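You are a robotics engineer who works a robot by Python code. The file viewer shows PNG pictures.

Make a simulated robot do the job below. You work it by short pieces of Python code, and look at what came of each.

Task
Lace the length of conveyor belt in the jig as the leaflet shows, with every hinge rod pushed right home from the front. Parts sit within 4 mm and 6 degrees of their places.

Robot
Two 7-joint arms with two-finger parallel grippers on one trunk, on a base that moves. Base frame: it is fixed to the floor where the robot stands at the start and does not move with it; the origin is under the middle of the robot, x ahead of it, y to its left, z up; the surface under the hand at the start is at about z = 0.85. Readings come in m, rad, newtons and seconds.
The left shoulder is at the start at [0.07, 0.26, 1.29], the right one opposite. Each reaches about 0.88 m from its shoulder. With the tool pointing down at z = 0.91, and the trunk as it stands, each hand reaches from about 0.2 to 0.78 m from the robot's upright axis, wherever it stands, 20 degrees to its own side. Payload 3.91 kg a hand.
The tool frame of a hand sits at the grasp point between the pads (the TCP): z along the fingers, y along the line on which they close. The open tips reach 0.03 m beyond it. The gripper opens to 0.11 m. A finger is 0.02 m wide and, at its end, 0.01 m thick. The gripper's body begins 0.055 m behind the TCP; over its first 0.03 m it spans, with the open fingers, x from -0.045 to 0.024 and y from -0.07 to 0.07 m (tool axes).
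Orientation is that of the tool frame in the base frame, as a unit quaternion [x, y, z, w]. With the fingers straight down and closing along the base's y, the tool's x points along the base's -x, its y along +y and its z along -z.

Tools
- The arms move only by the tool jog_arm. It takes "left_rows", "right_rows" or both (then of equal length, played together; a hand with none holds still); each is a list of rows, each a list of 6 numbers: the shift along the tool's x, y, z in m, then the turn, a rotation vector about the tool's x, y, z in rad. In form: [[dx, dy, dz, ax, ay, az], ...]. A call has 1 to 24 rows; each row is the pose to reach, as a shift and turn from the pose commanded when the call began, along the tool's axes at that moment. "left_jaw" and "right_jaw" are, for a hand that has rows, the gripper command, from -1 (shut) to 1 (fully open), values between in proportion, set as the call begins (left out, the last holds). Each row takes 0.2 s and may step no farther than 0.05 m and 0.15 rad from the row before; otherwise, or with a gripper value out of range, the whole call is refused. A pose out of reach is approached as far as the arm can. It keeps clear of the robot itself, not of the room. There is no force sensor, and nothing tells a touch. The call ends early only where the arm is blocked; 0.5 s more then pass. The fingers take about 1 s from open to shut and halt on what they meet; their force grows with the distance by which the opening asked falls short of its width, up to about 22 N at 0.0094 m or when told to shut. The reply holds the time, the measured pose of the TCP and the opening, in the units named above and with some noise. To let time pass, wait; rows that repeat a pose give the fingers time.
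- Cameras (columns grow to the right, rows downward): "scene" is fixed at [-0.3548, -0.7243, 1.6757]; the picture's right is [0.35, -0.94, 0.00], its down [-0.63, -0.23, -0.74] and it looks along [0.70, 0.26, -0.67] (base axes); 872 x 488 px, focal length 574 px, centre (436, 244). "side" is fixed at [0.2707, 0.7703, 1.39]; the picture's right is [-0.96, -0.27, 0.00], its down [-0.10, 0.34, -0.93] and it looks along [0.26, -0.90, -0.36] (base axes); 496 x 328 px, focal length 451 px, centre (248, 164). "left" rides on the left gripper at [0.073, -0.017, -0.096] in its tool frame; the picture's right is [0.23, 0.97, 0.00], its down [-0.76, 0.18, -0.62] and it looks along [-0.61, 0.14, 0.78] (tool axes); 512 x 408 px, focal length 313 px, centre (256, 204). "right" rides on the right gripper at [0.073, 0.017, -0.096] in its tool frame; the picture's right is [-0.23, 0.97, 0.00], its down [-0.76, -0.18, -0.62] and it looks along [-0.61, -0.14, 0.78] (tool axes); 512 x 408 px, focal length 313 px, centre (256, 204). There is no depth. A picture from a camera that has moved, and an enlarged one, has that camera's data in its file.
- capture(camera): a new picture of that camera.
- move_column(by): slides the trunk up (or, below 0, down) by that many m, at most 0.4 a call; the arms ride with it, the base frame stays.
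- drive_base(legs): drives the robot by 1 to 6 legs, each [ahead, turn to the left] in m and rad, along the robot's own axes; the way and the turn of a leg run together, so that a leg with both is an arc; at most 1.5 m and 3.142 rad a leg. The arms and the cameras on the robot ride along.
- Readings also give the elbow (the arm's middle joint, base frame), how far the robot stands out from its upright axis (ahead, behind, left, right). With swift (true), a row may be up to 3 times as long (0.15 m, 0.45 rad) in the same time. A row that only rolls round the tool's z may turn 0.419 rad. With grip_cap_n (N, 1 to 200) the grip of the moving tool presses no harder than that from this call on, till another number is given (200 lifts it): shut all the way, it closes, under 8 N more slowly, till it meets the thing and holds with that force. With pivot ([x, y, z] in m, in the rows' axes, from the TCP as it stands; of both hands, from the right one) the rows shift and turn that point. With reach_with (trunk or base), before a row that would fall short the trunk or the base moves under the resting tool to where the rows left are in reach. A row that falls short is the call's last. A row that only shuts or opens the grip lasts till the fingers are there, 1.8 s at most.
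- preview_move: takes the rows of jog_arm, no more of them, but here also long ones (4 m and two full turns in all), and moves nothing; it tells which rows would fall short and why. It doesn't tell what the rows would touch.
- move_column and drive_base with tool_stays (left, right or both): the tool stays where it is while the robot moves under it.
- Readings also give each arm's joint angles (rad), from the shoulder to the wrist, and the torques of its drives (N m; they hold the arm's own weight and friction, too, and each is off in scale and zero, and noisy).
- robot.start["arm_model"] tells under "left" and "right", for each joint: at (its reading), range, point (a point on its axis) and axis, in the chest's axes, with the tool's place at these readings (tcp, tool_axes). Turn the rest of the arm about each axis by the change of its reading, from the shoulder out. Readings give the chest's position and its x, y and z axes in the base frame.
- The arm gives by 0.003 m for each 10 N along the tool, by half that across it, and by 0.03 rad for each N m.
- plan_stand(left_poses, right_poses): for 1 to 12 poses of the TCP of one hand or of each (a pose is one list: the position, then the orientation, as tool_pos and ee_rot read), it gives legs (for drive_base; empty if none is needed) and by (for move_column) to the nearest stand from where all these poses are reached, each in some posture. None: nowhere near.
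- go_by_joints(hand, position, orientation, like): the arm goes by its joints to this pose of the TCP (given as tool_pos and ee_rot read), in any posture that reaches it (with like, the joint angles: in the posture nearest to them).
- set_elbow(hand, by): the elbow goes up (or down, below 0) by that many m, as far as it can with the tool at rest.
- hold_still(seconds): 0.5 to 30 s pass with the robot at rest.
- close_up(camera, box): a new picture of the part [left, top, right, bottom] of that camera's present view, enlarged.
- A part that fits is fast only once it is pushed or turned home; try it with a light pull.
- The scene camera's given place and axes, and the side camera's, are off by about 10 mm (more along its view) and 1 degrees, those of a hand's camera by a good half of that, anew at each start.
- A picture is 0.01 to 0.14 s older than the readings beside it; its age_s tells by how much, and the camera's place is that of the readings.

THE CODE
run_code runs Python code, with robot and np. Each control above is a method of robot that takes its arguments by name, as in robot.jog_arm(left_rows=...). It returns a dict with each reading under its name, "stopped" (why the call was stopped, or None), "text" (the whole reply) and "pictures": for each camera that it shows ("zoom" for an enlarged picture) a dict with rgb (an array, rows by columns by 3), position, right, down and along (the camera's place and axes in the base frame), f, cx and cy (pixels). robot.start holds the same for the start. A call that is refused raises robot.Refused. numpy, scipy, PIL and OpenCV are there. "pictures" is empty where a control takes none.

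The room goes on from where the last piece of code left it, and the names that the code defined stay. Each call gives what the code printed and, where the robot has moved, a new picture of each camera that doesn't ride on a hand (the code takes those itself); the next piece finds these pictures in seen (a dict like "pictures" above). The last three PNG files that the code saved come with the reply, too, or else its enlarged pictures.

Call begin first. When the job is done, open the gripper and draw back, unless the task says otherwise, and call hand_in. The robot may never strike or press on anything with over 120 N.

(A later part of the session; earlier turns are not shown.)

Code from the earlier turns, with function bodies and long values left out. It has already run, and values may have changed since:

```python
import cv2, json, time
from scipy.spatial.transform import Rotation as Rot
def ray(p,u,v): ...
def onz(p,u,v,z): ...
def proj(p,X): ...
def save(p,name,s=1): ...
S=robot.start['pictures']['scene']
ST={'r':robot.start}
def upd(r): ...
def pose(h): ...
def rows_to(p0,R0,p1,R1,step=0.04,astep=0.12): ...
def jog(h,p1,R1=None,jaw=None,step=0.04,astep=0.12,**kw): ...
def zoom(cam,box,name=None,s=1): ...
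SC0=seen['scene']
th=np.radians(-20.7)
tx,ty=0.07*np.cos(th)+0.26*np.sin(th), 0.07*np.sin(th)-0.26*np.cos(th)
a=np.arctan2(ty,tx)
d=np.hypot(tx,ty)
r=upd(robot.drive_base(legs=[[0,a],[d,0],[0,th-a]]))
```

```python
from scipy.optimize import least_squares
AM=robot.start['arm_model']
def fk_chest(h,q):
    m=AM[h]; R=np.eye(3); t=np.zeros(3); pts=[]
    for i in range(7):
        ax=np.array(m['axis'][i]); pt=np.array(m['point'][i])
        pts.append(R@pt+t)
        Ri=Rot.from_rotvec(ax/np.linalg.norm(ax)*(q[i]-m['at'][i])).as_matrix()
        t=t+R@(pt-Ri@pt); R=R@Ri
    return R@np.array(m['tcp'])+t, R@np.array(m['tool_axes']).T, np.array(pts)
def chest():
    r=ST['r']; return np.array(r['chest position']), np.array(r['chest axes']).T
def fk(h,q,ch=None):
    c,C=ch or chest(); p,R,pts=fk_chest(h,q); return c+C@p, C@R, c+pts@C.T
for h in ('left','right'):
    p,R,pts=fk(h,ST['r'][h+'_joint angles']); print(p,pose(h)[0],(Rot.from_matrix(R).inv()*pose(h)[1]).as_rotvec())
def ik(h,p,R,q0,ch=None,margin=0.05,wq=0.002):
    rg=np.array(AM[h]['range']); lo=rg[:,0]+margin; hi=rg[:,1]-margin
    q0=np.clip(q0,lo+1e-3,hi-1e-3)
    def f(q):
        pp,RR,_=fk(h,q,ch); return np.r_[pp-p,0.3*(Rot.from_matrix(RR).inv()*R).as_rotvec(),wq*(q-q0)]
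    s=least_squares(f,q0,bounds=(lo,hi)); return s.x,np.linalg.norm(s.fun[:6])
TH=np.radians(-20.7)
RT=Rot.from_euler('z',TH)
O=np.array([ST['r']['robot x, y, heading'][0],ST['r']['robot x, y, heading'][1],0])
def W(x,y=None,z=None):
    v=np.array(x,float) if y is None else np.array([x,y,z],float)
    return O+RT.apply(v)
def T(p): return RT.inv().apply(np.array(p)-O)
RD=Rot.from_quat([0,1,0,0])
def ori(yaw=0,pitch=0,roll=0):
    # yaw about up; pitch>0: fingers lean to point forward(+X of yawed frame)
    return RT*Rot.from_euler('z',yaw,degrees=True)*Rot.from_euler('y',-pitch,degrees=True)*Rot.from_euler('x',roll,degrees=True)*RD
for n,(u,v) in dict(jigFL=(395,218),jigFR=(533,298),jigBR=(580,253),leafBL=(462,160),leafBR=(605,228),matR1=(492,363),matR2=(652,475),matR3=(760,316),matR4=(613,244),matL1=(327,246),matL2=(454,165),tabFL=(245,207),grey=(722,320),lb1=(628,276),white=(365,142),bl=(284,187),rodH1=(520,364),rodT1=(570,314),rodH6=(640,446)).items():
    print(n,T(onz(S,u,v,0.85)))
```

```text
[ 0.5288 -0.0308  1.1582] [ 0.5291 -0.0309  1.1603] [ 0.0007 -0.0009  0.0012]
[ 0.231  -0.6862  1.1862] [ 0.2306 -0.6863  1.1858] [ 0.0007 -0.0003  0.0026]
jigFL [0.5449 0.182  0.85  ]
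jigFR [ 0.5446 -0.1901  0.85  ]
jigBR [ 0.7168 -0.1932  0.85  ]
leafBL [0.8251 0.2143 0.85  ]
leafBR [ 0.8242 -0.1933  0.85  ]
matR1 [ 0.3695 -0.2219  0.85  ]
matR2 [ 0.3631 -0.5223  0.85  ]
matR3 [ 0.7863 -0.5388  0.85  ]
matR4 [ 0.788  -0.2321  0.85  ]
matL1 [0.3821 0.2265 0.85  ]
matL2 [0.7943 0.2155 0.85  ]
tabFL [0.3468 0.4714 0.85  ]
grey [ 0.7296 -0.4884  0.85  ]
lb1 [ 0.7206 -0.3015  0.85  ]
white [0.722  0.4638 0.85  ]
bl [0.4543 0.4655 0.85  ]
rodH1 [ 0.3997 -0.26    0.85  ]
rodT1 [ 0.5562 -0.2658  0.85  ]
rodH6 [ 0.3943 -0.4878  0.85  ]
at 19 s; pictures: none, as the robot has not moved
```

```python
c0,C0=chest()
rng=np.random.default_rng(0)
def best_ik(h,p,R,ch,q0s):
    out=[]
    for q0 in q0s:
        q,e=ik(h,p,R,np.array(q0),ch,margin=0.08,wq=0.001); out.append((round(e,3),q))
        if e<1e-3: break
    return min(out,key=lambda x:x[0])
P={'left':[(0.43,0.27,.885),(0.45,0.46,.885),(0.72,0.46,.90),(0.60,0.15,.92),(0.66,0,.92),(0.66,-0.1,.92),(0.60,-0.15,.92)],
   'right':[(0.41,-0.26,.875),(0.41,-0.49,.875),(0.72,-0.49,.9),(0.68,-0.15,.92),(0.68,0.15,.92),(0.38,0.125,.90),(0.38,-0.125,.90)]}
for h in P:
  for dz in (0,-0.12,-0.24):
    for yaw in (0,180):
        ch=(c0+[0,0,dz],C0); res=[]
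        for p in P[h]:
            qa=np.array(AM[h]['at']); qb=qa.copy(); qb[6]-=np.pi
            e,q=best_ik(h,W(p),ori(yaw),ch,[qa if yaw==0 else qb]); res.append((e,np.round(q,1)))
        print(h,dz,yaw,[e for e,q in res]); 
        if dz==-0.12: print(np.array([q for e,q in res]))
```

```text
left 0 0 [np.float64(0.0), np.float64(0.0), np.float64(0.048), np.float64(0.0), np.float64(0.028), np.float64(0.08), np.float64(0.079)]
left 0 180 [np.float64(0.0), np.float64(0.0), np.float64(0.048), np.float64(0.0), np.float64(0.028), np.float64(0.08), np.float64(0.079)]
left -0.12 0 [np.float64(0.006), np.float64(0.0), np.float64(0.04), np.float64(0.0), np.float64(0.019), np.float64(0.072), np.float64(0.073)]
[[ 1.7  0.7 -1.8  2.1 -1.4 -0.   2.9]
 [ 1.9  1.  -2.1  1.8 -1.2  0.1  2.3]
 [ 1.6  0.3 -2.5  0.4 -1.1  0.8  1.9]
 [ 1.8  0.2 -2.   1.3 -1.3  0.3  2.6]
 [ 1.8 -0.3 -2.5  0.8 -0.8  0.8  2.9]
 [ 1.8 -0.3 -2.1  0.8 -1.1  0.5  2.8]
 [ 1.7 -0.3 -1.8  0.9 -1.3  0.2  2.8]]
left -0.12 180 [np.float64(0.0), np.float64(0.0), np.float64(0.04), np.float64(0.0), np.float64(0.019), np.float64(0.072), np.float64(0.073)]
[[ 1.8  0.6 -2.   2.1 -1.2  0.  -0.2]
 [ 1.9  1.  -2.1  1.8 -1.2  0.1 -0.8]
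 [ 1.6  0.3 -2.5  0.4 -1.1  0.8 -1.3]
 [ 1.8  0.2 -2.   1.3 -1.3  0.3 -0.5]
 [ 1.8 -0.3 -2.5  0.8 -0.8  0.8 -0.3]
 [ 1.8 -0.3 -2.1  0.8 -1.1  0.5 -0.4]
 [ 1.7 -0.3 -1.8  0.9 -1.3  0.2 -0.4]]
left -0.24 0 [np.float64(0.013), np.float64(0.0), np.float64(0.05), np.float64(0.0), np.float64(0.023), np.float64(0.075), np.float64(0.076)]
left -0.24 180 [np.float64(0.0), np.float64(0.0), np.float64(0.05), np.float64(0.0), np.float64(0.023), np.float64(0.075), np.float64(0.076)]
right 0 0 [np.float64(0.099), np.float64(0.023), np.float64(0.155), np.float64(0.216), np.float64(0.408), np.float64(0.347), np.float64(0.162)]
right 0 180 [np.float64(0.099), np.float64(0.023), np.float64(0.155), np.float64(0.216), np.float64(0.408), np.float64(0.341), np.float64(0.16)]
right -0.12 0 [np.float64(0.035), np.float64(0.0), np.float64(0.094), np.float64(0.167), np.float64(0.367), np.float64(0.311), np.float64(0.126)]
[[-1.1  2.5  0.6  2.2 -0.8 -0.   2.9]
 [-0.8  2.1  0.2  2.  -0.8  0.1  2.4]
 [-1.1  2.5  0.4  1.2 -0.6  0.6  2.3]
 [-1.1  2.5  0.9  1.8 -0.8  0.2  2.7]
 [-1.1  2.5  1.   2.  -0.6  0.2  2.9]
 [-1.1  2.5  0.9  2.4 -0.5  0.   2.9]
 [-1.1  2.5  0.8  2.3 -0.7  0.   2.9]]
right -0.12 180 [np.float64(0.02), np.float64(0.0), np.float64(0.094), np.float64(0.167), np.float64(0.366), np.float64(0.292), np.float64(0.1)]
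[[-1.1  2.5  0.7  2.3 -0.9 -0.1 -0.1]
 [-0.8  2.1  0.2  2.  -0.8  0.1 -0.8]
 [-1.1  2.5  0.4  1.2 -0.6  0.6 -0.8]
 [-1.1  2.5  0.9  1.8 -0.8  0.2 -0.4]
 [-1.1  2.5  1.   2.  -0.6  0.1 -0.1]
 [-1.1  2.5  1.1  2.4 -0.7  0.1  0.2]
 [-1.1  2.5  1.   2.4 -0.9  0.   0.1]]
right -0.24 0 [np.float64(0.04), np.float64(0.0), np.float64(0.075), np.float64(0.146), np.float64(0.346), np.float64(0.298), np.float64(0.121)]
right -0.24 180 [np.float64(0.0), np.float64(0.0), np.float64(0.075), np.float64(0.146), np.float64(0.344), np.float64(0.264), np.float64(0.068)]
at 19 s; pictures: none, as the robot has not moved
```

```python
def fk_fast(h,q):
    m=AMn[h]; R=np.eye(3); t=np.zeros(3); pts=np.zeros((7,3)); axs=np.zeros((7,3))
    for i in range(7):
        K=m['K'][i]; pt=m['pt'][i]; a=q[i]-m['at'][i]
        pts[i]=R@pt+t; axs[i]=R@m['ax'][i]
        Ri=np.eye(3)+np.sin(a)*K+(1-np.cos(a))*(K@K)
        t=t+R@(pt-Ri@pt); R=R@Ri
    return R@m['tcp']+t, R@m['Rt'], pts, axs
AMn={}
for h in AM:
    m=AM[h]; ax=np.array(m['axis']); ax/=np.linalg.norm(ax,axis=1)[:,None]
    AMn[h]=dict(ax=ax,pt=np.array(m['point']),at=np.array(m['at']),tcp=np.array(m['tcp']),Rt=Rot.from_matrix(np.array(m['tool_axes']).T).as_matrix(),rg=np.array(m['range']),K=[np.array([[0,-a[2],a[1]],[a[2],0,-a[0]],[-a[1],a[0],0]]) for a in ax])
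def ik2(h,p,R,q0,ch=None,margin=0.08,it=80):
    c,C=ch or chest(); pc=C.T@(p-c); Rc=C.T@R.as_matrix()
    rg=AMn[h]['rg']; lo=rg[:,0]+margin; hi=rg[:,1]-margin; q=np.clip(q0,lo,hi)
    for k in range(it):
        pp,RR,pts,axs=fk_fast(h,q)
        e=np.r_[pc-pp,0.3*cv2.Rodrigues(Rc@RR.T)[0].ravel()]
        if np.linalg.norm(e)<2e-4: break
        J=np.r_[np.cross(axs,pp-pts).T,0.3*axs.T]
        free=np.ones(7,bool)
        for _ in range(3):
            Jf=J*free; dq=Jf.T@np.linalg.solve(Jf@Jf.T+3e-4*np.eye(6),e)
            bad=((q<=lo+1e-9)&(dq<0))|((q>=hi-1e-9)&(dq>0))
            if not bad.any(): break
            free&=~bad
        dq*=min(1,0.3/max(1e-9,np.abs(dq).max())); q=np.clip(q+dq,lo,hi)
    return q,np.linalg.norm(e),c+C@pts[3]
def glob(h,p,R,ch=None,n=25,margin=0.08):
    rg=AMn[h]['rg']; out=[]
    for k in range(n):
        q,e,el=ik2(h,p,R,rng.uniform(rg[:,0],rg[:,1]),ch,margin); out.append((e,q,el))
    return sorted(out,key=lambda x:x[0])
t0=time.time()
for h in P:
  for dz in (0,-0.15):
    ch=(c0+[0,0,dz],C0); print(h,dz)
    for p in P[h]:
        o=glob(h,W(p),ori(180),ch,n=16); ok=[x for x in o if x[0]<1e-3]
        b=max(ok,key=lambda x:x[2][2]) if ok else o[0]
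        print(p,len(ok),round(b[0],3),np.round(b[1],1),np.round(T(b[2]),2))
print(time.time()-t0)
```

```text
left 0
(0.43, 0.27, 0.885) 2 0.0 [ 1.3  0.7 -1.7  1.9 -1.4 -0.3 -0.4] [0.35 0.48 1.2 ]
(0.45, 0.46, 0.885) 5 0.0 [ 1.8  0.1  2.5  1.7  0.6  0.1 -0.2] [0.43 0.31 1.34]
(0.72, 0.46, 0.9) 0 0.026 [ 1.1  0.2  0.1  0.4 -0.  -1.5  2.9] [0.41 0.37 1.19]
(0.6, 0.15, 0.92) 3 0.0 [ 1.7  0.  -2.5  1.3 -0.7  0.4 -0.3] [0.44 0.26 1.33]
(0.66, 0, 0.92) 0 0.009 [ 1.1 -0.3 -0.2  0.4 -0.7 -1.5 -2.1] [0.4  0.15 1.18]
(0.66, -0.1, 0.92) 0 0.088 [ 1.6 -0.3 -2.5  0.9 -0.6  0.6 -0.1] [0.42 0.14 1.29]
(0.6, -0.15, 0.92) 0 0.116 [ 0.7 -0.3 -0.9  1.3  0.7 -1.9 -2.9] [0.3  0.13 1.03]
left -0.15
(0.43, 0.27, 0.885) 2 0.0 [ 2.2  0.5 -2.5  2.2 -0.8  0.1 -0.1] [0.35 0.43 1.31]
(0.45, 0.46, 0.885) 11 0.0 [ 2.2  0.1  2.5  1.9  0.5  0.3 -0.3] [0.38 0.31 1.33]
(0.72, 0.46, 0.9) 0 0.002 [ 1.4  0.2  0.   0.2 -0.  -1.6  2.8] [0.42 0.37 1.11]
(0.6, 0.15, 0.92) 2 0.0 [ 2.1  0.  -2.5  1.4 -0.7  0.6 -0.2] [0.4  0.27 1.3 ]
(0.66, 0, 0.92) 0 0.012 [ 1.5 -0.3 -0.   0.1 -1.2 -1.6 -1.7] [0.42 0.16 1.13]
(0.66, -0.1, 0.92) 0 0.078 [ 1.8 -0.3 -2.2  0.8 -1.1  0.7 -0.3] [0.4  0.13 1.24]
(0.6, -0.15, 0.92) 0 0.074 [ 1.7 -0.3 -1.7  0.9 -1.4  0.2 -0.4] [0.41 0.13 1.18]
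right 0
(0.41, -0.26, 0.875) 3 0.0 [ 1.3  0.8 -1.7  2.1 -1.4 -0.4 -0.2] [ 0.37 -0.48  1.19]
(0.41, -0.49, 0.875) 8 0.0 [ 1.8  0.3  2.5  1.9  0.6 -0.  -0.4] [ 0.44 -0.36  1.34]
(0.72, -0.49, 0.9) 0 0.019 [ 1.1  0.3  0.2  0.4 -0.  -1.5  2.8] [ 0.43 -0.39  1.2 ]
(0.68, -0.15, 0.92) 9 0.0 [ 1.6  0.  -2.5  0.8 -0.8  0.6 -0.5] [ 0.46 -0.23  1.28]
(0.68, 0.15, 0.92) 0 0.099 [ 1.6 -0.3 -2.5  0.8 -0.6  0.6 -0.1] [ 0.43 -0.11  1.28]
(0.38, 0.125, 0.9) 2 0.0 [ 1.4 -0.3 -1.9  1.4 -1.3 -0.1  0.2] [ 0.42 -0.1   1.23]
(0.38, -0.125, 0.9) 5 0.0 [ 1.6  0.2 -2.2  2.1 -1.  -0.3  0.3] [ 0.46 -0.31  1.29]
right -0.15
(0.41, -0.26, 0.875) 1 0.0 [ 2.1  0.6 -2.5  2.3 -0.9  0.   0. ] [ 0.38 -0.44  1.29]
(0.41, -0.49, 0.875) 9 0.0 [-0.7  2.5 -0.3  2.1 -0.3  0.2 -0.7] [ 0.3  -0.49  1.35]
(0.72, -0.49, 0.9) 3 0.0 [ 1.4  0.3  0.   0.3  0.5 -1.7  2.4] [ 0.44 -0.37  1.09]
(0.68, -0.15, 0.92) 6 0.0 [ 1.9  0.  -2.5  1.  -0.9  0.8 -0.5] [ 0.44 -0.24  1.25]
(0.68, 0.15, 0.92) 0 0.089 [ 1.9 -0.3 -2.5  0.9 -0.6  0.8  0.1] [ 0.42 -0.11  1.23]
(0.38, 0.125, 0.9) 4 0.0 [ 1.9 -0.3 -1.9  1.7 -1.1  0.3  0.5] [ 0.41 -0.1   1.25]
(0.38, -0.125, 0.9) 1 0.0 [ 1.9  0.3 -1.9  2.3 -1.2  0.1  0.4] [ 0.44 -0.34  1.24]
27.59459376335144
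at 19 s; pictures: none, as the robot has not moved
```

```python
def ch_at(turn,dz=0,dx=0):
    return (O+W(dx,0,0)-W(0,0,0)+[0,0,1.29+dz], Rot.from_euler('z',TH+np.radians(turn)).as_matrix())
def track(h,pts,R,ch,q0,margin=0.1):
    q=np.array(q0,float); out=[]
    for p in pts:
        q1,e,el=ik2(h,W(p),R,q,ch,margin); out.append((e,q1,el))
    return out
P['left']+= [(0.60,0.15,1.05),(0.72,0.26,1.0)]
for h,sg in (('left',-1),('right',1)):
  for turn in (25,35,45):
    for dz in (0,-0.1):
      o=track(h,P[h],ori(180),ch_at(sg*turn,dz),[1.8,0.5,-2.1,1.7,-1.1,0.3,-0.3])
      print(h,turn,dz,[round(float(x[0]),3) for x in o])
      if turn==35 and dz==-0.1: print(np.round([np.r_[x[1],T(x[2])] for x in o],2))
```

```text
left 25 0 [0.0, 0.0, 0.0, 0.0, 0.0, 0.0, 0.0, 0.0, 0.0]
left 25 -0.1 [0.023, 0.0, 0.0, 0.0, 0.0, 0.0, 0.0, 0.0, 0.0]
left 35 0 [0.0, 0.0, 0.0, 0.0, 0.0, 0.0, 0.0, 0.0, 0.0]
left 35 -0.1 [0.04, 0.0, 0.0, 0.0, 0.0, 0.0, 0.0, 0.01, 0.02]
[[ 1.48  1.74 -1.76  2.41 -1.37 -0.13 -0.31  0.39  0.5   1.19]
 [ 1.44  2.17 -1.7   2.09 -1.33 -0.05 -1.05  0.24  0.55  1.21]
 [ 2.1   1.4  -2.47  0.95 -1.32  0.28 -1.42  0.49  0.43  1.21]
 [ 2.04  1.19 -2.23  2.05 -1.3   0.05 -0.15  0.53  0.37  1.25]
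 [ 1.89  0.76 -2.16  1.65 -1.19  0.2  -0.09  0.58  0.21  1.27]
 [ 1.83  0.5  -2.13  1.42 -1.18  0.28 -0.05  0.57  0.11  1.26]
 [ 1.81  0.41 -2.06  1.53 -1.19  0.24  0.16  0.57  0.07  1.26]
 [ 2.54  1.07 -2.47  2.07 -1.37  0.36 -0.12  0.5   0.36  1.34]
 [ 2.3   1.17 -2.47  1.44 -1.37  0.28 -0.78  0.52  0.37  1.28]]
left 45 0 [0.0, 0.0, 0.0, 0.0, 0.0, 0.0, 0.0, 0.048, 0.0]
left 45 -0.1 [0.044, 0.0, 0.0, 0.028, 0.0, 0.0, 0.0, 0.135, 0.093]
right 25 0 [0.0, 0.0, 0.0, 0.0, 0.0, 0.0, 0.012]
right 25 -0.1 [0.036, 0.0, 0.0, 0.0, 0.0, 0.0, 0.059]
right 35 0 [0.0, 0.0, 0.0, 0.0, 0.0, 0.0, 0.039]
right 35 -0.1 [0.053, 0.0, 0.0, 0.0, 0.0, 0.0, 0.092]
[[ 1.75  1.74 -2.07  2.41 -1.37 -0.17 -0.3   0.4  -0.5   1.17]
 [ 1.51  2.3  -1.77  2.07 -1.34 -0.08 -1.2   0.19 -0.55  1.2 ]
 [ 2.02  1.38 -2.46  0.8  -1.31  0.36 -1.53  0.49 -0.42  1.21]
 [ 2.01  1.09 -2.27  1.7  -1.24  0.16 -0.39  0.55 -0.33  1.26]
 [ 1.79  0.34 -2.15  1.15 -1.18  0.39 -0.14  0.56 -0.05  1.25]
 [ 1.77  0.25 -1.95  2.24 -1.19 -0.04  0.98  0.55 -0.02  1.25]
 [ 1.95  0.91 -2.47  2.41 -0.98 -0.1   0.35  0.57 -0.27  1.26]]
right 45 0 [0.0, 0.0, 0.0, 0.0, 0.0, 0.0, 0.059]
right 45 -0.1 [0.057, 0.0, 0.0, 0.004, 0.0, 0.0, 0.118]
at 19 s; pictures: none, as the robot has not moved
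```

```python
q,e,el=ik2('right',W(0.45,-0.38,1.12),ori(180),np.array([1.9,0.7,-2.3,1.9,-1.1,0.2,-0.5]),margin=0.15); print(q,e,T(el))
try:
    r=upd(robot.go_by_joints(hand='right',position=list(W(0.45,-0.38,1.12)),orientation=list(ori(180).as_quat()),like=list(q)))
    print(r['text'])
except robot.Refused as ex: print('REF',ex)
```

```text
[ 2.3028  0.9474 -2.2805  2.1037 -1.2942  0.3034 -0.4795] 3.703017403325601e-05 [ 0.2833 -0.5449  1.4352]
clock: 25.1
left_tool_pos: [0.5294, -0.0308, 1.1601]
left_ee_rot: [0.16, 0.987, 0.0, 0.0]
left_grip_width: 0.1102
left_joint angles: [2.372, 0.916, -2.278, 2.021, -1.346, 0.396, 2.552]
left_joint torques: [14.98, -9.16, 6.81, -2.83, 0.05, 0.03, 0.19]
left_elbow: [0.3942, 0.1627, 1.4545]
right_tool_pos: [0.2642, -0.7832, 1.1199]
right_ee_rot: [0.984, -0.179, -0.001, -0.001]
right_grip_width: 0.1101
right_joint angles: [2.255, 0.969, -2.203, 2.098, -1.346, 0.295, -0.489]
right_joint torques: [16.27, -9.14, 9.44, -2.53, -0.02, 0.11, 0.03]
right_elbow: [0.051, -0.8839, 1.4233]
trunk travel left (down, up): [-0.8, 0.14]
robot x, y, heading: [-0.0216, -0.2691, -0.321]
stands out: [0.536, 0.284, 0.627, 0.638]
chest position: [-0.0228, -0.2712, 1.2911]
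chest axes: [[0.9488, -0.3158, -0.0002], [0.3158, 0.9488, 0.0001], [0.0001, -0.0001, 1.0]]
at 25 s; pictures: scene, side
```

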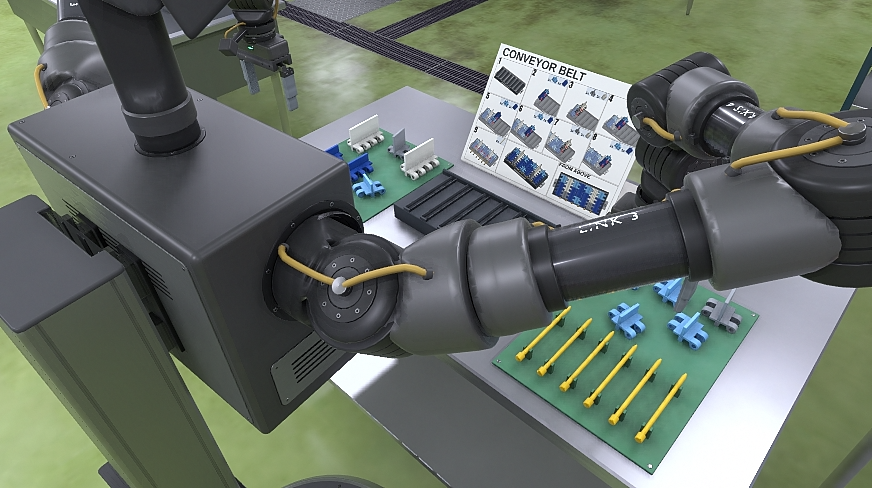

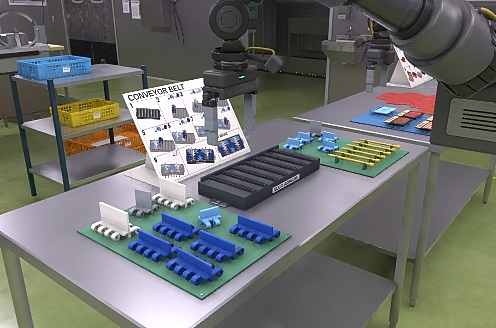

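```python
def warn(r):
    for l in r['text'].split('\n'):
        if 'out of reach' in l or 'blocked' in l or 'short' in l: print('!!',l)
def go(h,p,R=None,jaw=None,step=0.04,astep=0.12,fine=0,**kw):
    # p in table frame
    p1=W(p); p0,R0=pose(h)
    if R is None: R=R0
    rows=rows_to(p0,R0,p1,R,step,astep)
    if len(rows)>24:
        k=24/len(rows); Rm=R0*Rot.from_rotvec((R0.inv()*R).as_rotvec()*k*0.95)
        r=go(h,T(p0+(p1-p0)*k*0.95),Rm,jaw,step,astep,**kw); return go(h,p,R,jaw,step,astep,fine,**kw)
    a={h+'_rows':rows}
    if jaw is not None: a[h+'_jaw']=jaw
    a.update(kw)
    r=upd(robot.jog_arm(**a)); warn(r)
    if r['stopped']: print('STOPPED',r['stopped'])
    for k in range(fine):
        p0,R0=pose(h)
        if np.linalg.norm(p0-p1)<0.0003 and (R0.inv()*R).magnitude()<0.003: break
        r=upd(robot.jog_arm(**{h+'_rows':rows_to(p0,R0,p1,R)})); warn(r)
    return r
def where(h):
    p,R=pose(h); e=(RT.inv()*R*RD.inv()).as_euler('ZYX',degrees=True)
    print(h,'T',np.round(T(p),4),'ypr',np.round(e,2),'w',ST['r'][h+'_grip_width'],'q',np.round(ST['r'][h+'_joint angles'],2))
def turn_to(deg):
    hd=ST['r']['robot x, y, heading'][2]
    r=upd(robot.drive_base(legs=[[0,TH+np.radians(deg)-hd]])); warn(r)
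    if r['stopped']: print('STOPPED',r['stopped'])
    print('base',r['robot x, y, heading'],np.degrees(r['robot x, y, heading'][2]-TH))
go('left',[0.45,0.45,1.12],ori(-90)); go('left',[0.42,0.47,1.12],ori(-170)); where('left')
turn_to(-25)
go('left',[0.58,0.36,1.10],ori(180),fine=2); where('left')
def cap(h):
    r=robot.capture(camera=h); return r['pictures'][h]
for i in range(4):
    p=cap('left'); print(p['position'],p['right'],p['along'])
save(p,'l.png',2)
```

```text
left T [0.4187 0.47   1.1206] ypr [-170.08    0.01    0.11] w 0.1102 q [ 2.4   1.02 -2.42  1.98 -1.31  0.32 -0.61]
base [-0.0244, -0.2692, -0.794] -24.792848933387365
!! left hand out of reach, approached as far as the arm can: row 4 (row 4: joint 3, 5 at its end (1 is at the shoulder); short by 0.035 m and 0.07 rad)
!! left hand out of reach, approached as far as the arm can: row 1 (row 1: joint 3, 5 at its end (1 is at the shoulder); short by 0.032 m and 0.07 rad)
!! left hand out of reach, approached as far as the arm can: row 1 (row 1: joint 3, 5 at its end (1 is at the shoulder); short by 0.032 m and 0.07 rad)
left T [0.584  0.3277 1.1018] ypr [175.99   0.25   0.06] w 0.1102 q [ 2.57  1.26 -2.56  1.92 -1.46  0.24 -0.67]
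[ 0.7133 -0.1822  1.1989] [-0.2007 -0.9797  0.0009] [-0.6083  0.1238 -0.7839]
[ 0.7133 -0.1822  1.1989] [-0.2007 -0.9797  0.0009] [-0.6083  0.1238 -0.7839]
[ 0.7133 -0.1822  1.1989] [-0.2007 -0.9797  0.0009] [-0.6083  0.1238 -0.7839]
[ 0.7133 -0.1822  1.1989] [-0.2007 -0.9797  0.0009] [-0.6083  0.1238 -0.7839]
at 35 s; pictures: scene, side, l.png
```

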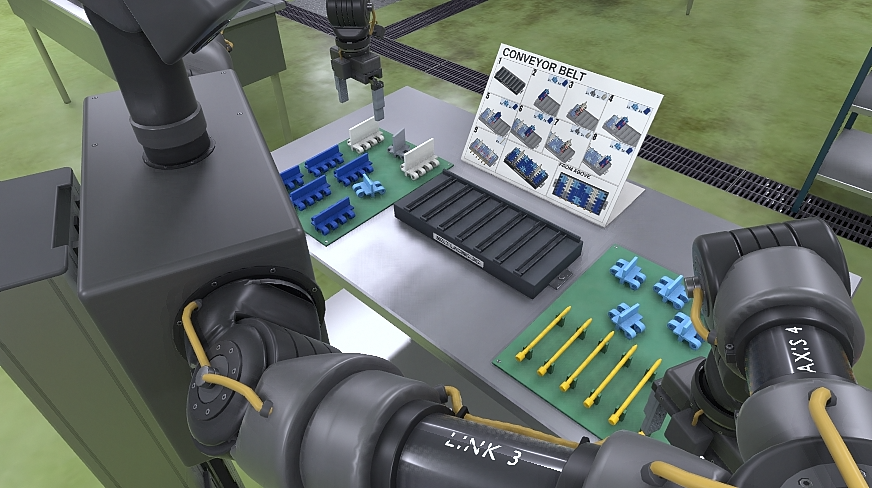

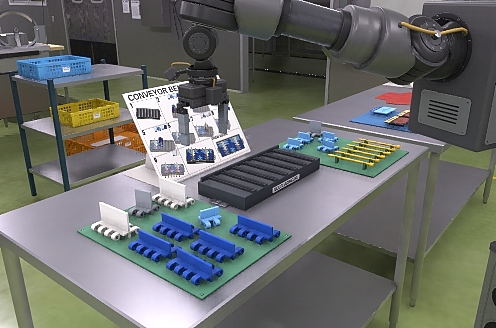

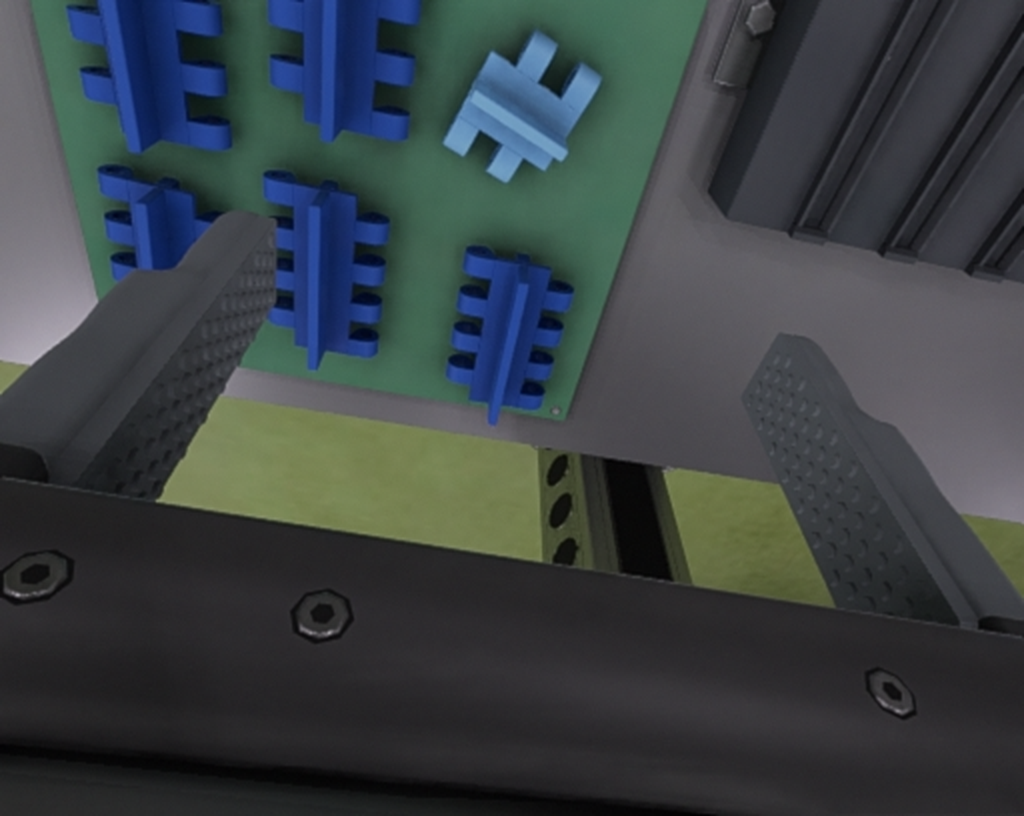

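```python
def fmap(h,turn,dz,z,Xs,Ys,yaw=180,pitch=0,margin=0.04):
    ch=ch_at(turn,dz); rows=[]
    for x in Xs[::-1]:
        s=''
        for y in Ys:
            q,e,el=ik2(h,W(x,y,z),ori(yaw,pitch),np.array([1.9,0.8,-2.1,1.7,-1.2,0.2,-0.3]),ch,margin,it=25)
            s+='#' if e<1e-3 else '.'
        rows.append(s)
    return rows
Xs=np.arange(0.40,0.77,0.05); Ys=np.arange(0.5,-0.21,-0.05)
for turn in (-15,-25):
  for dz in (0,0.12):
    ms=[fmap('left',turn,dz,z,Xs,Ys) for z in (0.885,0.97,1.05)]
    print('turn',turn,'dz',dz)
    for i,x in enumerate(Xs[::-1]): print('%.2f'%x,'   '.join(m[i] for m in ms))
```

```text
turn -15 dz 0
0.75 ...#####.......   ..#######......   ...######......
0.70 ###########....   ############...   ############...
0.65 #############..   #############..   ##############.
0.60 ##############.   ##############.   ##############.
0.55 ##############.   ###############   ###############
0.50 ###############   ###############   ..#############
0.45 ###############   ###############   #..############
0.40 ###############   ###############   ##......#######
turn -15 dz 0.12
0.75 ...............   ....###........   ..#######......
0.70 ..#######......   ###########....   ############...
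0.65 ###########....   ############...   #############..
0.60 #############..   ##############.   ##############.
0.55 ##############.   ##############.   ###############
0.50 ##############.   ###############   ###############
0.45 ###############   ###############   ###############
0.40 ###############   ###############   ###############
turn -25 dz 0
0.75 .##########....   .###########...   .###########...
0.70 #############..   ##############.   ##############.
0.65 ##############.   ###############   ###############
0.60 ###############   ###############   ...############
0.55 ###############   ###############   ##..###########
0.50 ###############   ###############   ###..##########
0.45 ###############   ###############   ###.....#######
0.40 ###############   ###......######   ###.......#####
turn -25 dz 0.12
0.75 ...######......   .##########....   .###########...
0.70 ###########....   #############..   #############..
0.65 #############..   ##############.   ###############
0.60 ##############.   ###############   ###############
0.55 ###############   ###############   ###############
0.50 ###############   ###############   ###############
0.45 ###############   ###############   ###############
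0.40 ###############   ###############   #####...#######
at 35 s; pictures: none, as the robot has not moved
```

```python
r=upd(robot.move_column(by=0.07)); print(r['chest position'])
go('left',[0.58,0.30,0.98],ori(180),fine=2); where('left')
t0=time.time(); p=cap('left'); print(time.time()-t0)
LB0=T(onz(SC0,368,188,0.868)); print(LB0)
def zoom_at(cam,p,X,size,name=None,s=1):
    # size: half-width in m around world point X
    uv=proj(p,X)[0]; d=(np.array(X)-p['position'])@p['along']; H,Wd=p['rgb'].shape[:2]
    hw=max(size*p['f']/d,Wd/12); hw=min(hw,Wd/2); hh=hw*H/Wd
    u=np.clip(uv[0],hw,Wd-hw); v=np.clip(uv[1],hh,H-hh)
    return zoom(cam,[round(u-hw),round(v-hh),round(u+hw),round(v+hh)],name,s)
t0=time.time(); z=zoom_at('left',p,W(LB0),0.05,'z.png',2); print(time.time()-t0, z['rgb'].shape,z['f'],z['cx'],z['cy'])
save(p,'l.png',2)
```

```text
[-0.0229, -0.2717, 1.3581]
left T [0.5808 0.3019 0.9809] ypr [-179.81    0.      0.  ] w 0.1102 q [ 1.67  1.25 -2.15  1.81 -1.09 -0.08 -0.6 ]
2.0325684547424316
[0.568  0.2911 0.868 ]
2.1253321170806885 (408, 512, 3) 1119.5 213.1 504.6
at 40 s; pictures: scene, side, z.png, l.png
```

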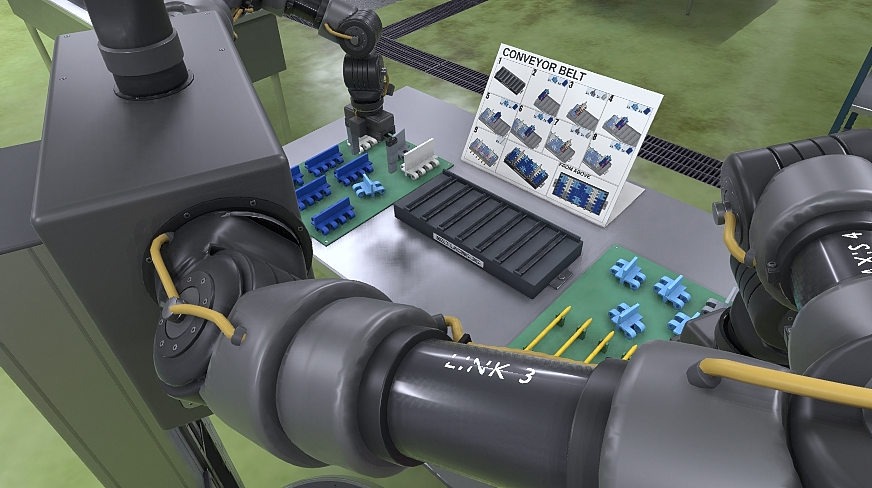

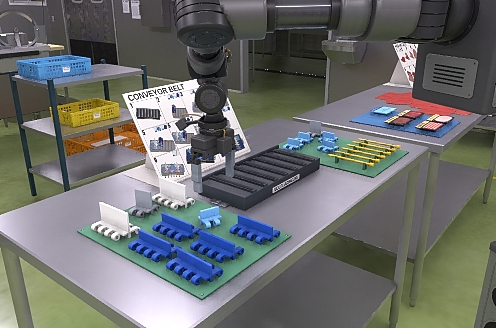

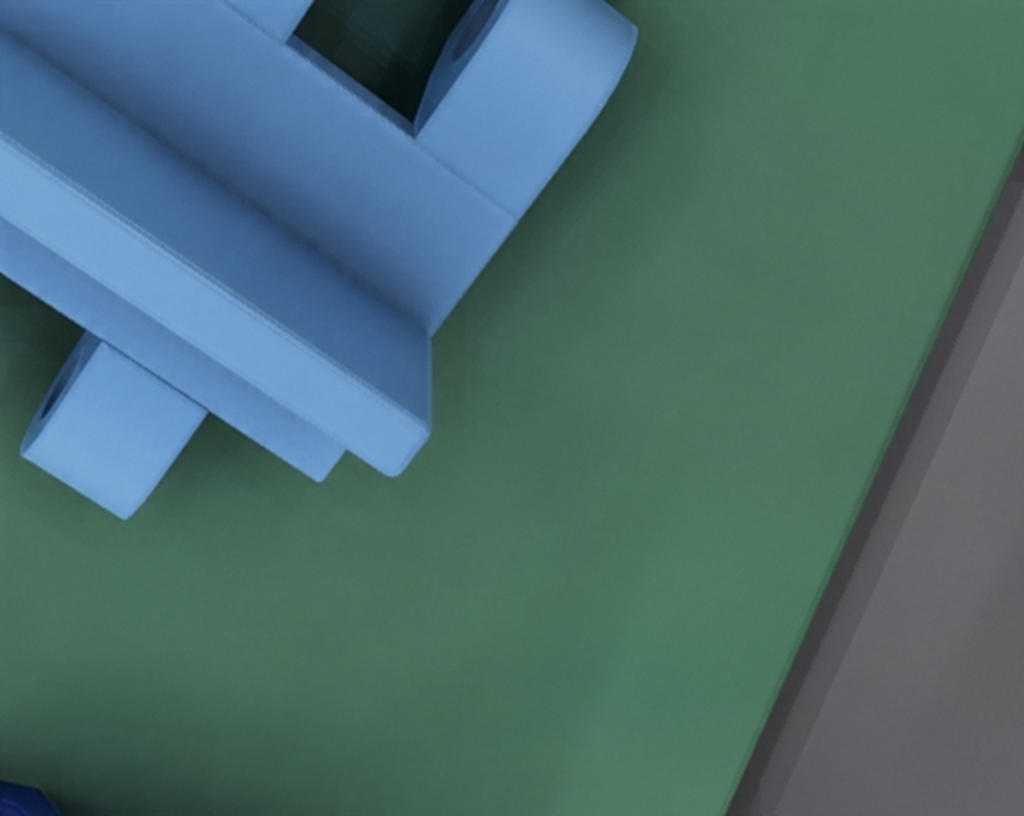

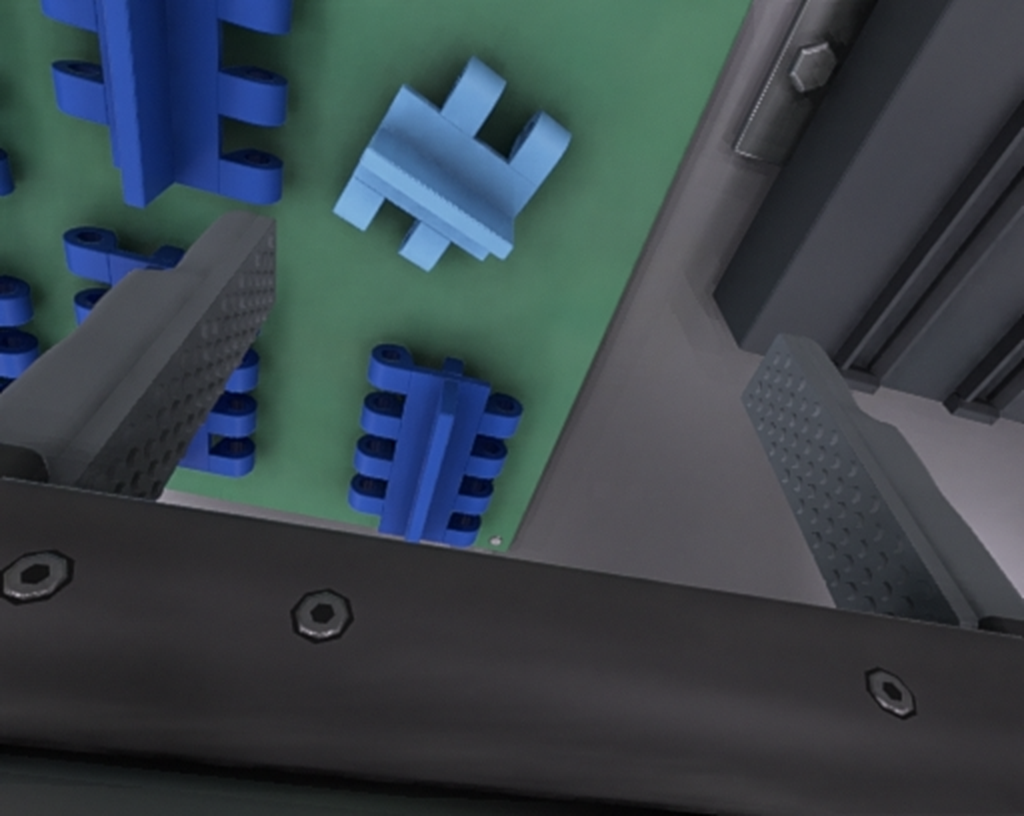

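```python
LB0=T(onz(p,228,88,0.872)); print(LB0)
def camR(p): return np.array([p['right'],p['down'],p['along']]).T
pt,Rt=pose('left')
MN={'left':(Rt.inv().apply(p['position']-pt), Rt.inv().as_matrix()@camR(p))}; print(MN)
def look_pose(h,X,R,z,uv=(256,110)):
    # tool position (table frame) at height z so that X (table) shows at pixel uv
    mp,mR=MN[h]; d=mR@np.array([(uv[0]-256)/312.8,(uv[1]-204)/312.8,1]); d=R.apply(d); off=R.apply(mp)
    Xw=W(X); s=(Xw[2]-(z+off[2]))/d[2]
    return T(Xw-s*d-off)
VL=[]
for (yaw,pi,ro,z) in [(180,0,0,0.98),(180,20,0,1.0),(180,-20,0,1.0),(180,0,22,1.0),(180,0,-22,1.0),(135,0,0,0.99),(90,0,0,0.99),(50,0,0,0.99),(135,0,0,1.05),(180,0,0,1.06),(225,0,0,0.99),(270,0,0,0.99),(315,0,0,0.99),(350,0,0,0.99)]:
    R=ori(yaw,pi,ro); tp=look_pose('left',LB0,R,z)
    q,e,el=ik2('left',W(tp),R,np.array(ST['r']['left_joint angles']),margin=0.03)
    if e>1e-3: print('skip',yaw,pi,ro,tp,e); continue
    go('left',tp,R); upd(robot.hold_still(seconds=0.6)); where('left')
    p=cap('left'); zz=zoom_at('left',p,W(LB0),0.055); VL.append(dict(full=p,z=zz,pose=pose('left')))
def sheet(ims,name,cols=4,s=1):
    ims=[np.asarray(i['rgb'] if isinstance(i,dict) else i) for i in ims]; H,Wd=ims[0].shape[:2]
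    rows=(len(ims)+cols-1)//cols; A=np.zeros((rows*H,cols*Wd,3),np.uint8)
    for i,im in enumerate(ims): A[i//cols*H:i//cols*H+im.shape[0],i%cols*Wd:i%cols*Wd+im.shape[1]]=im[:H,:Wd,:3]
    save(A,name,s)
sheet([v['z'] for v in VL],'s.png',4,0.8)
```

```text
[0.5845 0.3223 0.872 ]
{'left': (array([ 0.0734, -0.0181, -0.0956]), array([[ 0.227 , -0.7616, -0.607 ],
       [ 0.9739,  0.1777,  0.1413],
       [ 0.0002, -0.6232,  0.7821]]))}
left T [0.5913 0.3233 0.9777] ypr [179.72   0.02   0.11] w 0.1102 q [ 1.67  1.28 -2.15  1.74 -1.08 -0.05 -0.69]
left T [0.6512 0.325  1.0018] ypr [-179.73  -20.06   -0.25] w 0.1102 q [ 1.62  0.9  -2.25  1.03 -1.35  0.53 -1.06]
left T [0.5561 0.3243 1.    ] ypr [179.78  20.06   0.16] w 0.1102 q [ 1.64  1.52 -2.11  2.13 -0.95 -0.52 -0.65]
left T [0.6021 0.379  0.9997] ypr [-179.99   -0.19   22.06] w 0.1102 q [ 1.62  1.48 -2.06  1.5  -0.96  0.38 -1.07]
left T [0.6017 0.2713 0.9998] ypr [-179.87    0.06  -22.29] w 0.1102 q [ 1.7   0.9  -2.23  1.74 -1.38 -0.13 -0.28]
left T [0.5926 0.3187 0.9887] ypr [135.2    0.22   0.13] w 0.1102 q [ 1.73  1.28 -2.18  1.77 -1.12 -0.04 -1.45]
left T [0.5848 0.3113 0.9912] ypr [89.76  0.12  0.22] w 0.1102 q [ 1.74  1.28 -2.18  1.8  -1.12 -0.05 -2.21]
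left T [0.5797 0.3149 0.9912] ypr [50.25 -0.33 -0.09] w 0.1102 q [ 1.75  1.29 -2.19  1.83 -1.12 -0.07 -2.89]
left T [0.6121 0.3041 1.049 ] ypr [134.78  -0.03   0.16] w 0.1102 q [ 1.78  1.26 -2.02  1.75 -1.32  0.02 -1.44]
left T [0.6238 0.3302 1.0608] ypr [-179.92   -0.05    0.36] w 0.1102 q [ 1.75  1.3  -1.94  1.67 -1.36  0.03 -0.76]
left T [0.5897 0.3307 0.9903] ypr [-135.06    0.07   -0.34] w 0.1102 q [ 1.58  1.32 -1.98  1.75 -1.17 -0.07  0.07]
left T [0.5824 0.3312 0.9884] ypr [-89.98   0.44   0.17] w 0.1102 q [ 1.51  1.34 -1.9   1.77 -1.19 -0.1   0.86]
left T [0.5772 0.3272 0.9894] ypr [-44.9   -0.16  -0.03] w 0.1102 q [ 1.46  1.35 -1.84  1.8  -1.2  -0.11  1.66]
left T [0.5746 0.3249 0.9912] ypr [-10.04   0.02  -0.36] w 0.1102 q [ 1.41  1.35 -1.78  1.81 -1.22 -0.12  2.27]
at 74 s; pictures: scene, side, s.png
```

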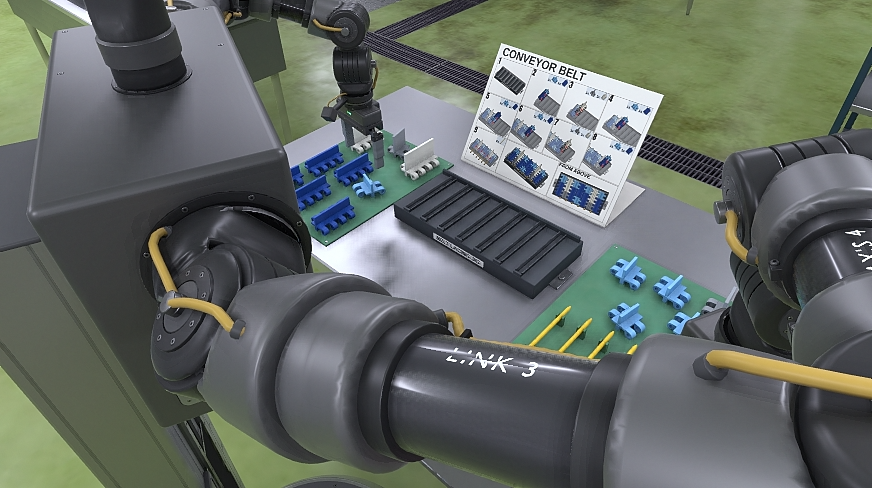

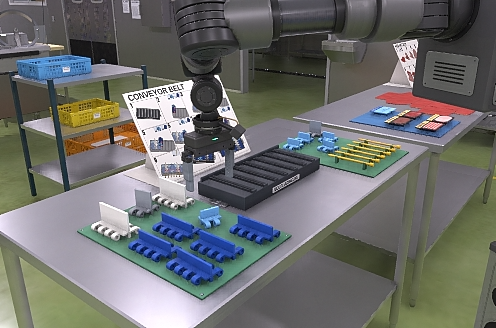

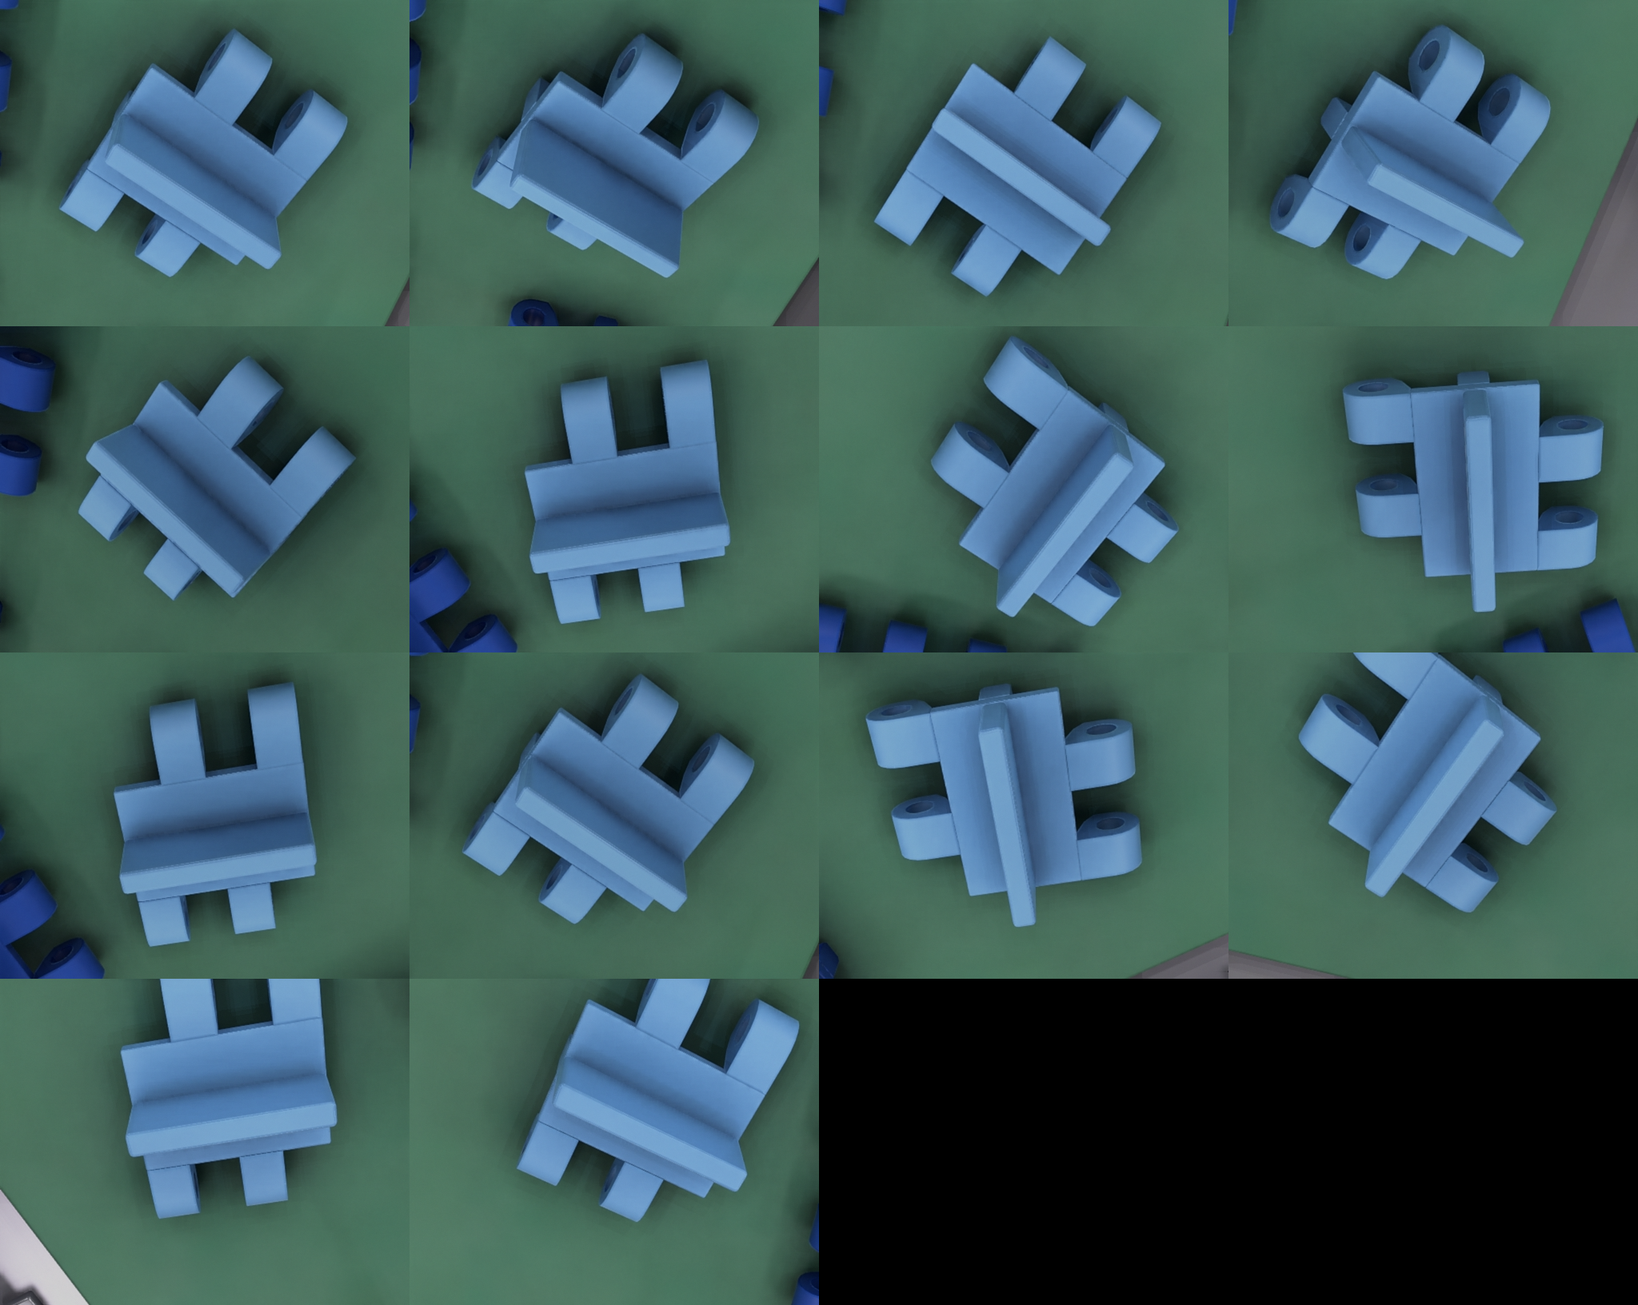

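```python
from scipy.spatial import ConvexHull
from scipy.ndimage import map_coordinates, distance_transform_edt, gaussian_filter
DIM=dict(L=0.049,wd=0.015,H=0.018,t=0.004,hr=0.02,wr=0.0025,wk=0.004,py=0.025,rk=0.009,kw=0.0105,kp=0.025,ko=0.00625)
def boxv(x0,x1,y0,y1,z0,z1): return np.array([[x,y,z] for x in (x0,x1) for y in (y0,y1) for z in (z0,z1)])
ANG=np.linspace(np.pi/2,-np.pi*0.8,14)
def pieces(D,n=2,hr=None):
    L=D['L']+(n-2)*D['kp']; hr=D['hr'] if hr is None else hr; H=D['H']
    P=[boxv(-L/2,L/2,-D['wd'],D['wd'],H-D['t'],H),boxv(-L/2,L/2,-D['wr'],D['wr'],H,H+hr),boxv(-L/2,L/2,-D['wk'],D['wk'],0,H-D['t'])]
    prof=np.r_[np.c_[D['py']+D['rk']*np.cos(ANG),H-D['rk']+D['rk']*np.sin(ANG)],[[D['wd'],H-D['t']],[D['wd'],H]]]
    for k in range(n):
        xc=D['ko']+(k-(n-1)/2)*D['kp']
        v=np.r_[np.c_[np.full(len(prof),xc-D['kw']/2),prof],np.c_[np.full(len(prof),xc+D['kw']/2),prof]]
        P.append(v); P.append(v*[-1,-1,1])
    return P
def cam_corr(p,dl):
    R=camR(p); U,_,Vt=np.linalg.svd(R); R=U@Vt
    Rn=R@cv2.Rodrigues(np.array(dl[3:6],float))[0]
    q=dict(p); q['position']=np.array(p['position'])+R@dl[:3]; q['right'],q['down'],q['along']=Rn.T
    return q
RTm=RT.as_matrix()
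def place(V,ps):
    # ps: x,y,z,yaw(deg)[,pitch,roll] in table frame -> world
    e=list(ps[3:])+[0,0]
    M=Rot.from_euler('ZYX',e[:3],degrees=True).as_matrix()
    return O+(V@M.T+np.array(ps[:3]))@RTm.T
def sil_samples(p,Ps,sp=5.0):
    # Ps: list of world vertex arrays -> (i,j,t,normal) on union outline
    uv=[proj(p,v) for v in Ps]; hs=[ConvexHull(u) for u in uv]; off=np.cumsum([0]+[len(v) for v in Ps]); out=[]
    for a,(u,h) in enumerate(zip(uv,hs)):
        vs=h.vertices
        for i,j in zip(vs,np.roll(vs,-1)):
            d=u[j]-u[i]; l=np.hypot(*d)
            if l<1.5: continue
            n=max(1,int(l/sp)); ts=(np.arange(n)+.5)/n; nr=np.array([d[1],-d[0]])/l
            for t in ts: out.append([a,off[a]+i,off[a]+j,t,nr[0],nr[1],*(u[i]+t*d)])
    out=np.array(out); pt=out[:,6:8]+out[:,4:6]*1.5; keep=np.ones(len(out),bool)
    for a,h in enumerate(hs):
        ins=(pt@h.equations[:,:2].T+h.equations[:,2]).max(1)<0.5
        keep&=~(ins&(out[:,0]!=a))
    H_,W_=p['rgb'].shape[:2]
    keep&=(out[:,6]>3)&(out[:,6]<W_-4)&(out[:,7]>3)&(out[:,7]<H_-4)
    return out[keep]
def sdt_of(mask): return gaussian_filter(np.where(mask,-(distance_transform_edt(mask)-.5),distance_transform_edt(~mask)-.5),0.7)
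def mask_blue(p):
    im=gaussian_filter(p['rgb'].astype(float),(0.7,0.7,0)); return (im[...,2]-im[...,1])/(im.sum(2)+20)>0.012
def central(mask,uv):
    n,lab=cv2.connectedComponents(mask.astype(np.uint8)); 
    d=distance_transform_edt(lab==0,return_indices=True)[1]; y,x=int(np.clip(uv[1],0,mask.shape[0]-1)),int(np.clip(uv[0],0,mask.shape[1]-1))
    return lab==lab[d[0][y,x],d[1][y,x]]
def samp(img,uv): return map_coordinates(img,[uv[:,1]-.5,uv[:,0]-.5],order=1,mode='nearest')
def overlay(p,Ps,col=(255,0,0),im=None,s=1):
    if im is None: im=cv2.resize(np.ascontiguousarray(p['rgb'][...,:3]),None,fx=s,fy=s,interpolation=cv2.INTER_CUBIC)
    for x in sil_samples(p,Ps,3/s): cv2.circle(im,(int(x[6]*s),int(x[7]*s)),0 if s<2 else 1,col,-1)
    return im
def calib(views,ps0,dl0,D0,n=2,freeD=(),iters=6,fs=(12,8,4,2,1.5,1.0),hr=None,freedl=True):
    ps=np.array(ps0,float); dl=np.array(dl0,float); D=dict(D0)
    for it in range(iters):
        Ps=[place(v,ps) for v in pieces(D,n,hr)]
        S=[sil_samples(cam_corr(v,dl),Ps) for v in views]
        fd=freeD if it>=2 else ()
        def f(x):
            Dn=dict(D); Dn.update({k:x[10+i]*1e-3 for i,k in enumerate(fd)})
            V=place(np.concatenate(pieces(Dn,n,hr)),x[:4]*[1e-3,1e-3,1e-3,1]); res=[]
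            for v,s in zip(views,S):
                uv=proj(cam_corr(v,x[4:10]*1e-3 if freedl else dl),V); i=s[:,1].astype(int); j=s[:,2].astype(int)
                res.append(samp(v['sdt'],uv[i]+(uv[j]-uv[i])*s[:,3:4]))
            return np.concatenate(res+[0.02*x[4:10],0.3*(x[10:]-x0[10:])])
        x0=np.r_[ps*[1e3,1e3,1e3,1],dl*1e3,[D[k]*1e3 for k in fd]]
        so=least_squares(f,x0,loss='soft_l1',f_scale=fs[min(it,len(fs)-1)],diff_step=None,x_scale=1.0,max_nfev=15,jac='2-point')
        x=so.x; ps=x[:4]*[1e-3,1e-3,1e-3,1]; dl=x[4:10]*1e-3 if freedl else dl; D.update({k:x[10+i]*1e-3 for i,k in enumerate(fd)})
        print(it,np.round(np.median(np.abs(so.fun)),2),np.round(np.std(so.fun),2),ps,dl)
    return ps,dl,D
views=[]
for v in VL:
    z=v['z']; z['sdt']=sdt_of(central(mask_blue(z),(256,204))); views.append(z)
t0=time.time()
psLB,dlL,D1=calib(views,[0.583,0.323,0.853,62],np.zeros(6),DIM,freeD=('L','wd','H','t','hr','wr','wk','py','rk','kw','kp','ko'),iters=8)
print(time.time()-t0,{k:round(v*1e3,2) for k,v in D1.items()})
sheet([overlay(cam_corr(v,dlL),[place(x,psLB) for x in pieces(D1)]) for v in views],'s.png',4,0.9)
```

```text
0 2.88 4.89 [ 0.5781  0.3277  0.8545 66.9731] [-0.006  -0.0043  0.0079 -0.0164  0.0067  0.0012]
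1 2.78 4.27 [ 0.578   0.3276  0.8544 67.4941] [-0.0058 -0.0044  0.0078 -0.0169  0.0086 -0.0064]
2 1.54 2.59 [ 0.5774  0.328   0.8549 67.8894] [-0.0067  0.0022 -0.0124 -0.0151  0.0106 -0.0073]
3 1.46 2.53 [ 0.5775  0.3281  0.8552 67.6325] [-0.0066  0.0021 -0.0123 -0.0154  0.0094 -0.0047]
4 1.43 2.53 [ 0.5775  0.3281  0.8552 67.6077] [-0.0066  0.0022 -0.0126 -0.0155  0.0093 -0.0049]
5 1.4 2.55 [ 0.5774  0.3281  0.8551 67.5654] [-0.0066  0.0023 -0.013  -0.0156  0.0089 -0.0045]
6 1.4 2.55 [ 0.5774  0.3281  0.8551 67.5479] [-0.0066  0.0023 -0.013  -0.0157  0.0088 -0.0043]
7 1.4 2.55 [ 0.5774  0.3281  0.8551 67.5604] [-0.0066  0.0023 -0.013  -0.0157  0.0089 -0.0046]
11.387328147888184 {'L': np.float64(53.78), 'wd': np.float64(17.18), 'H': np.float64(17.62), 't': np.float64(6.98), 'hr': np.float64(22.95), 'wr': np.float64(2.93), 'wk': np.float64(4.23), 'py': np.float64(26.96), 'rk': np.float64(8.94), 'kw': np.float64(13.06), 'kp': np.float64(27.08), 'ko': np.float64(6.72)}
at 74 s; pictures: s.png
```

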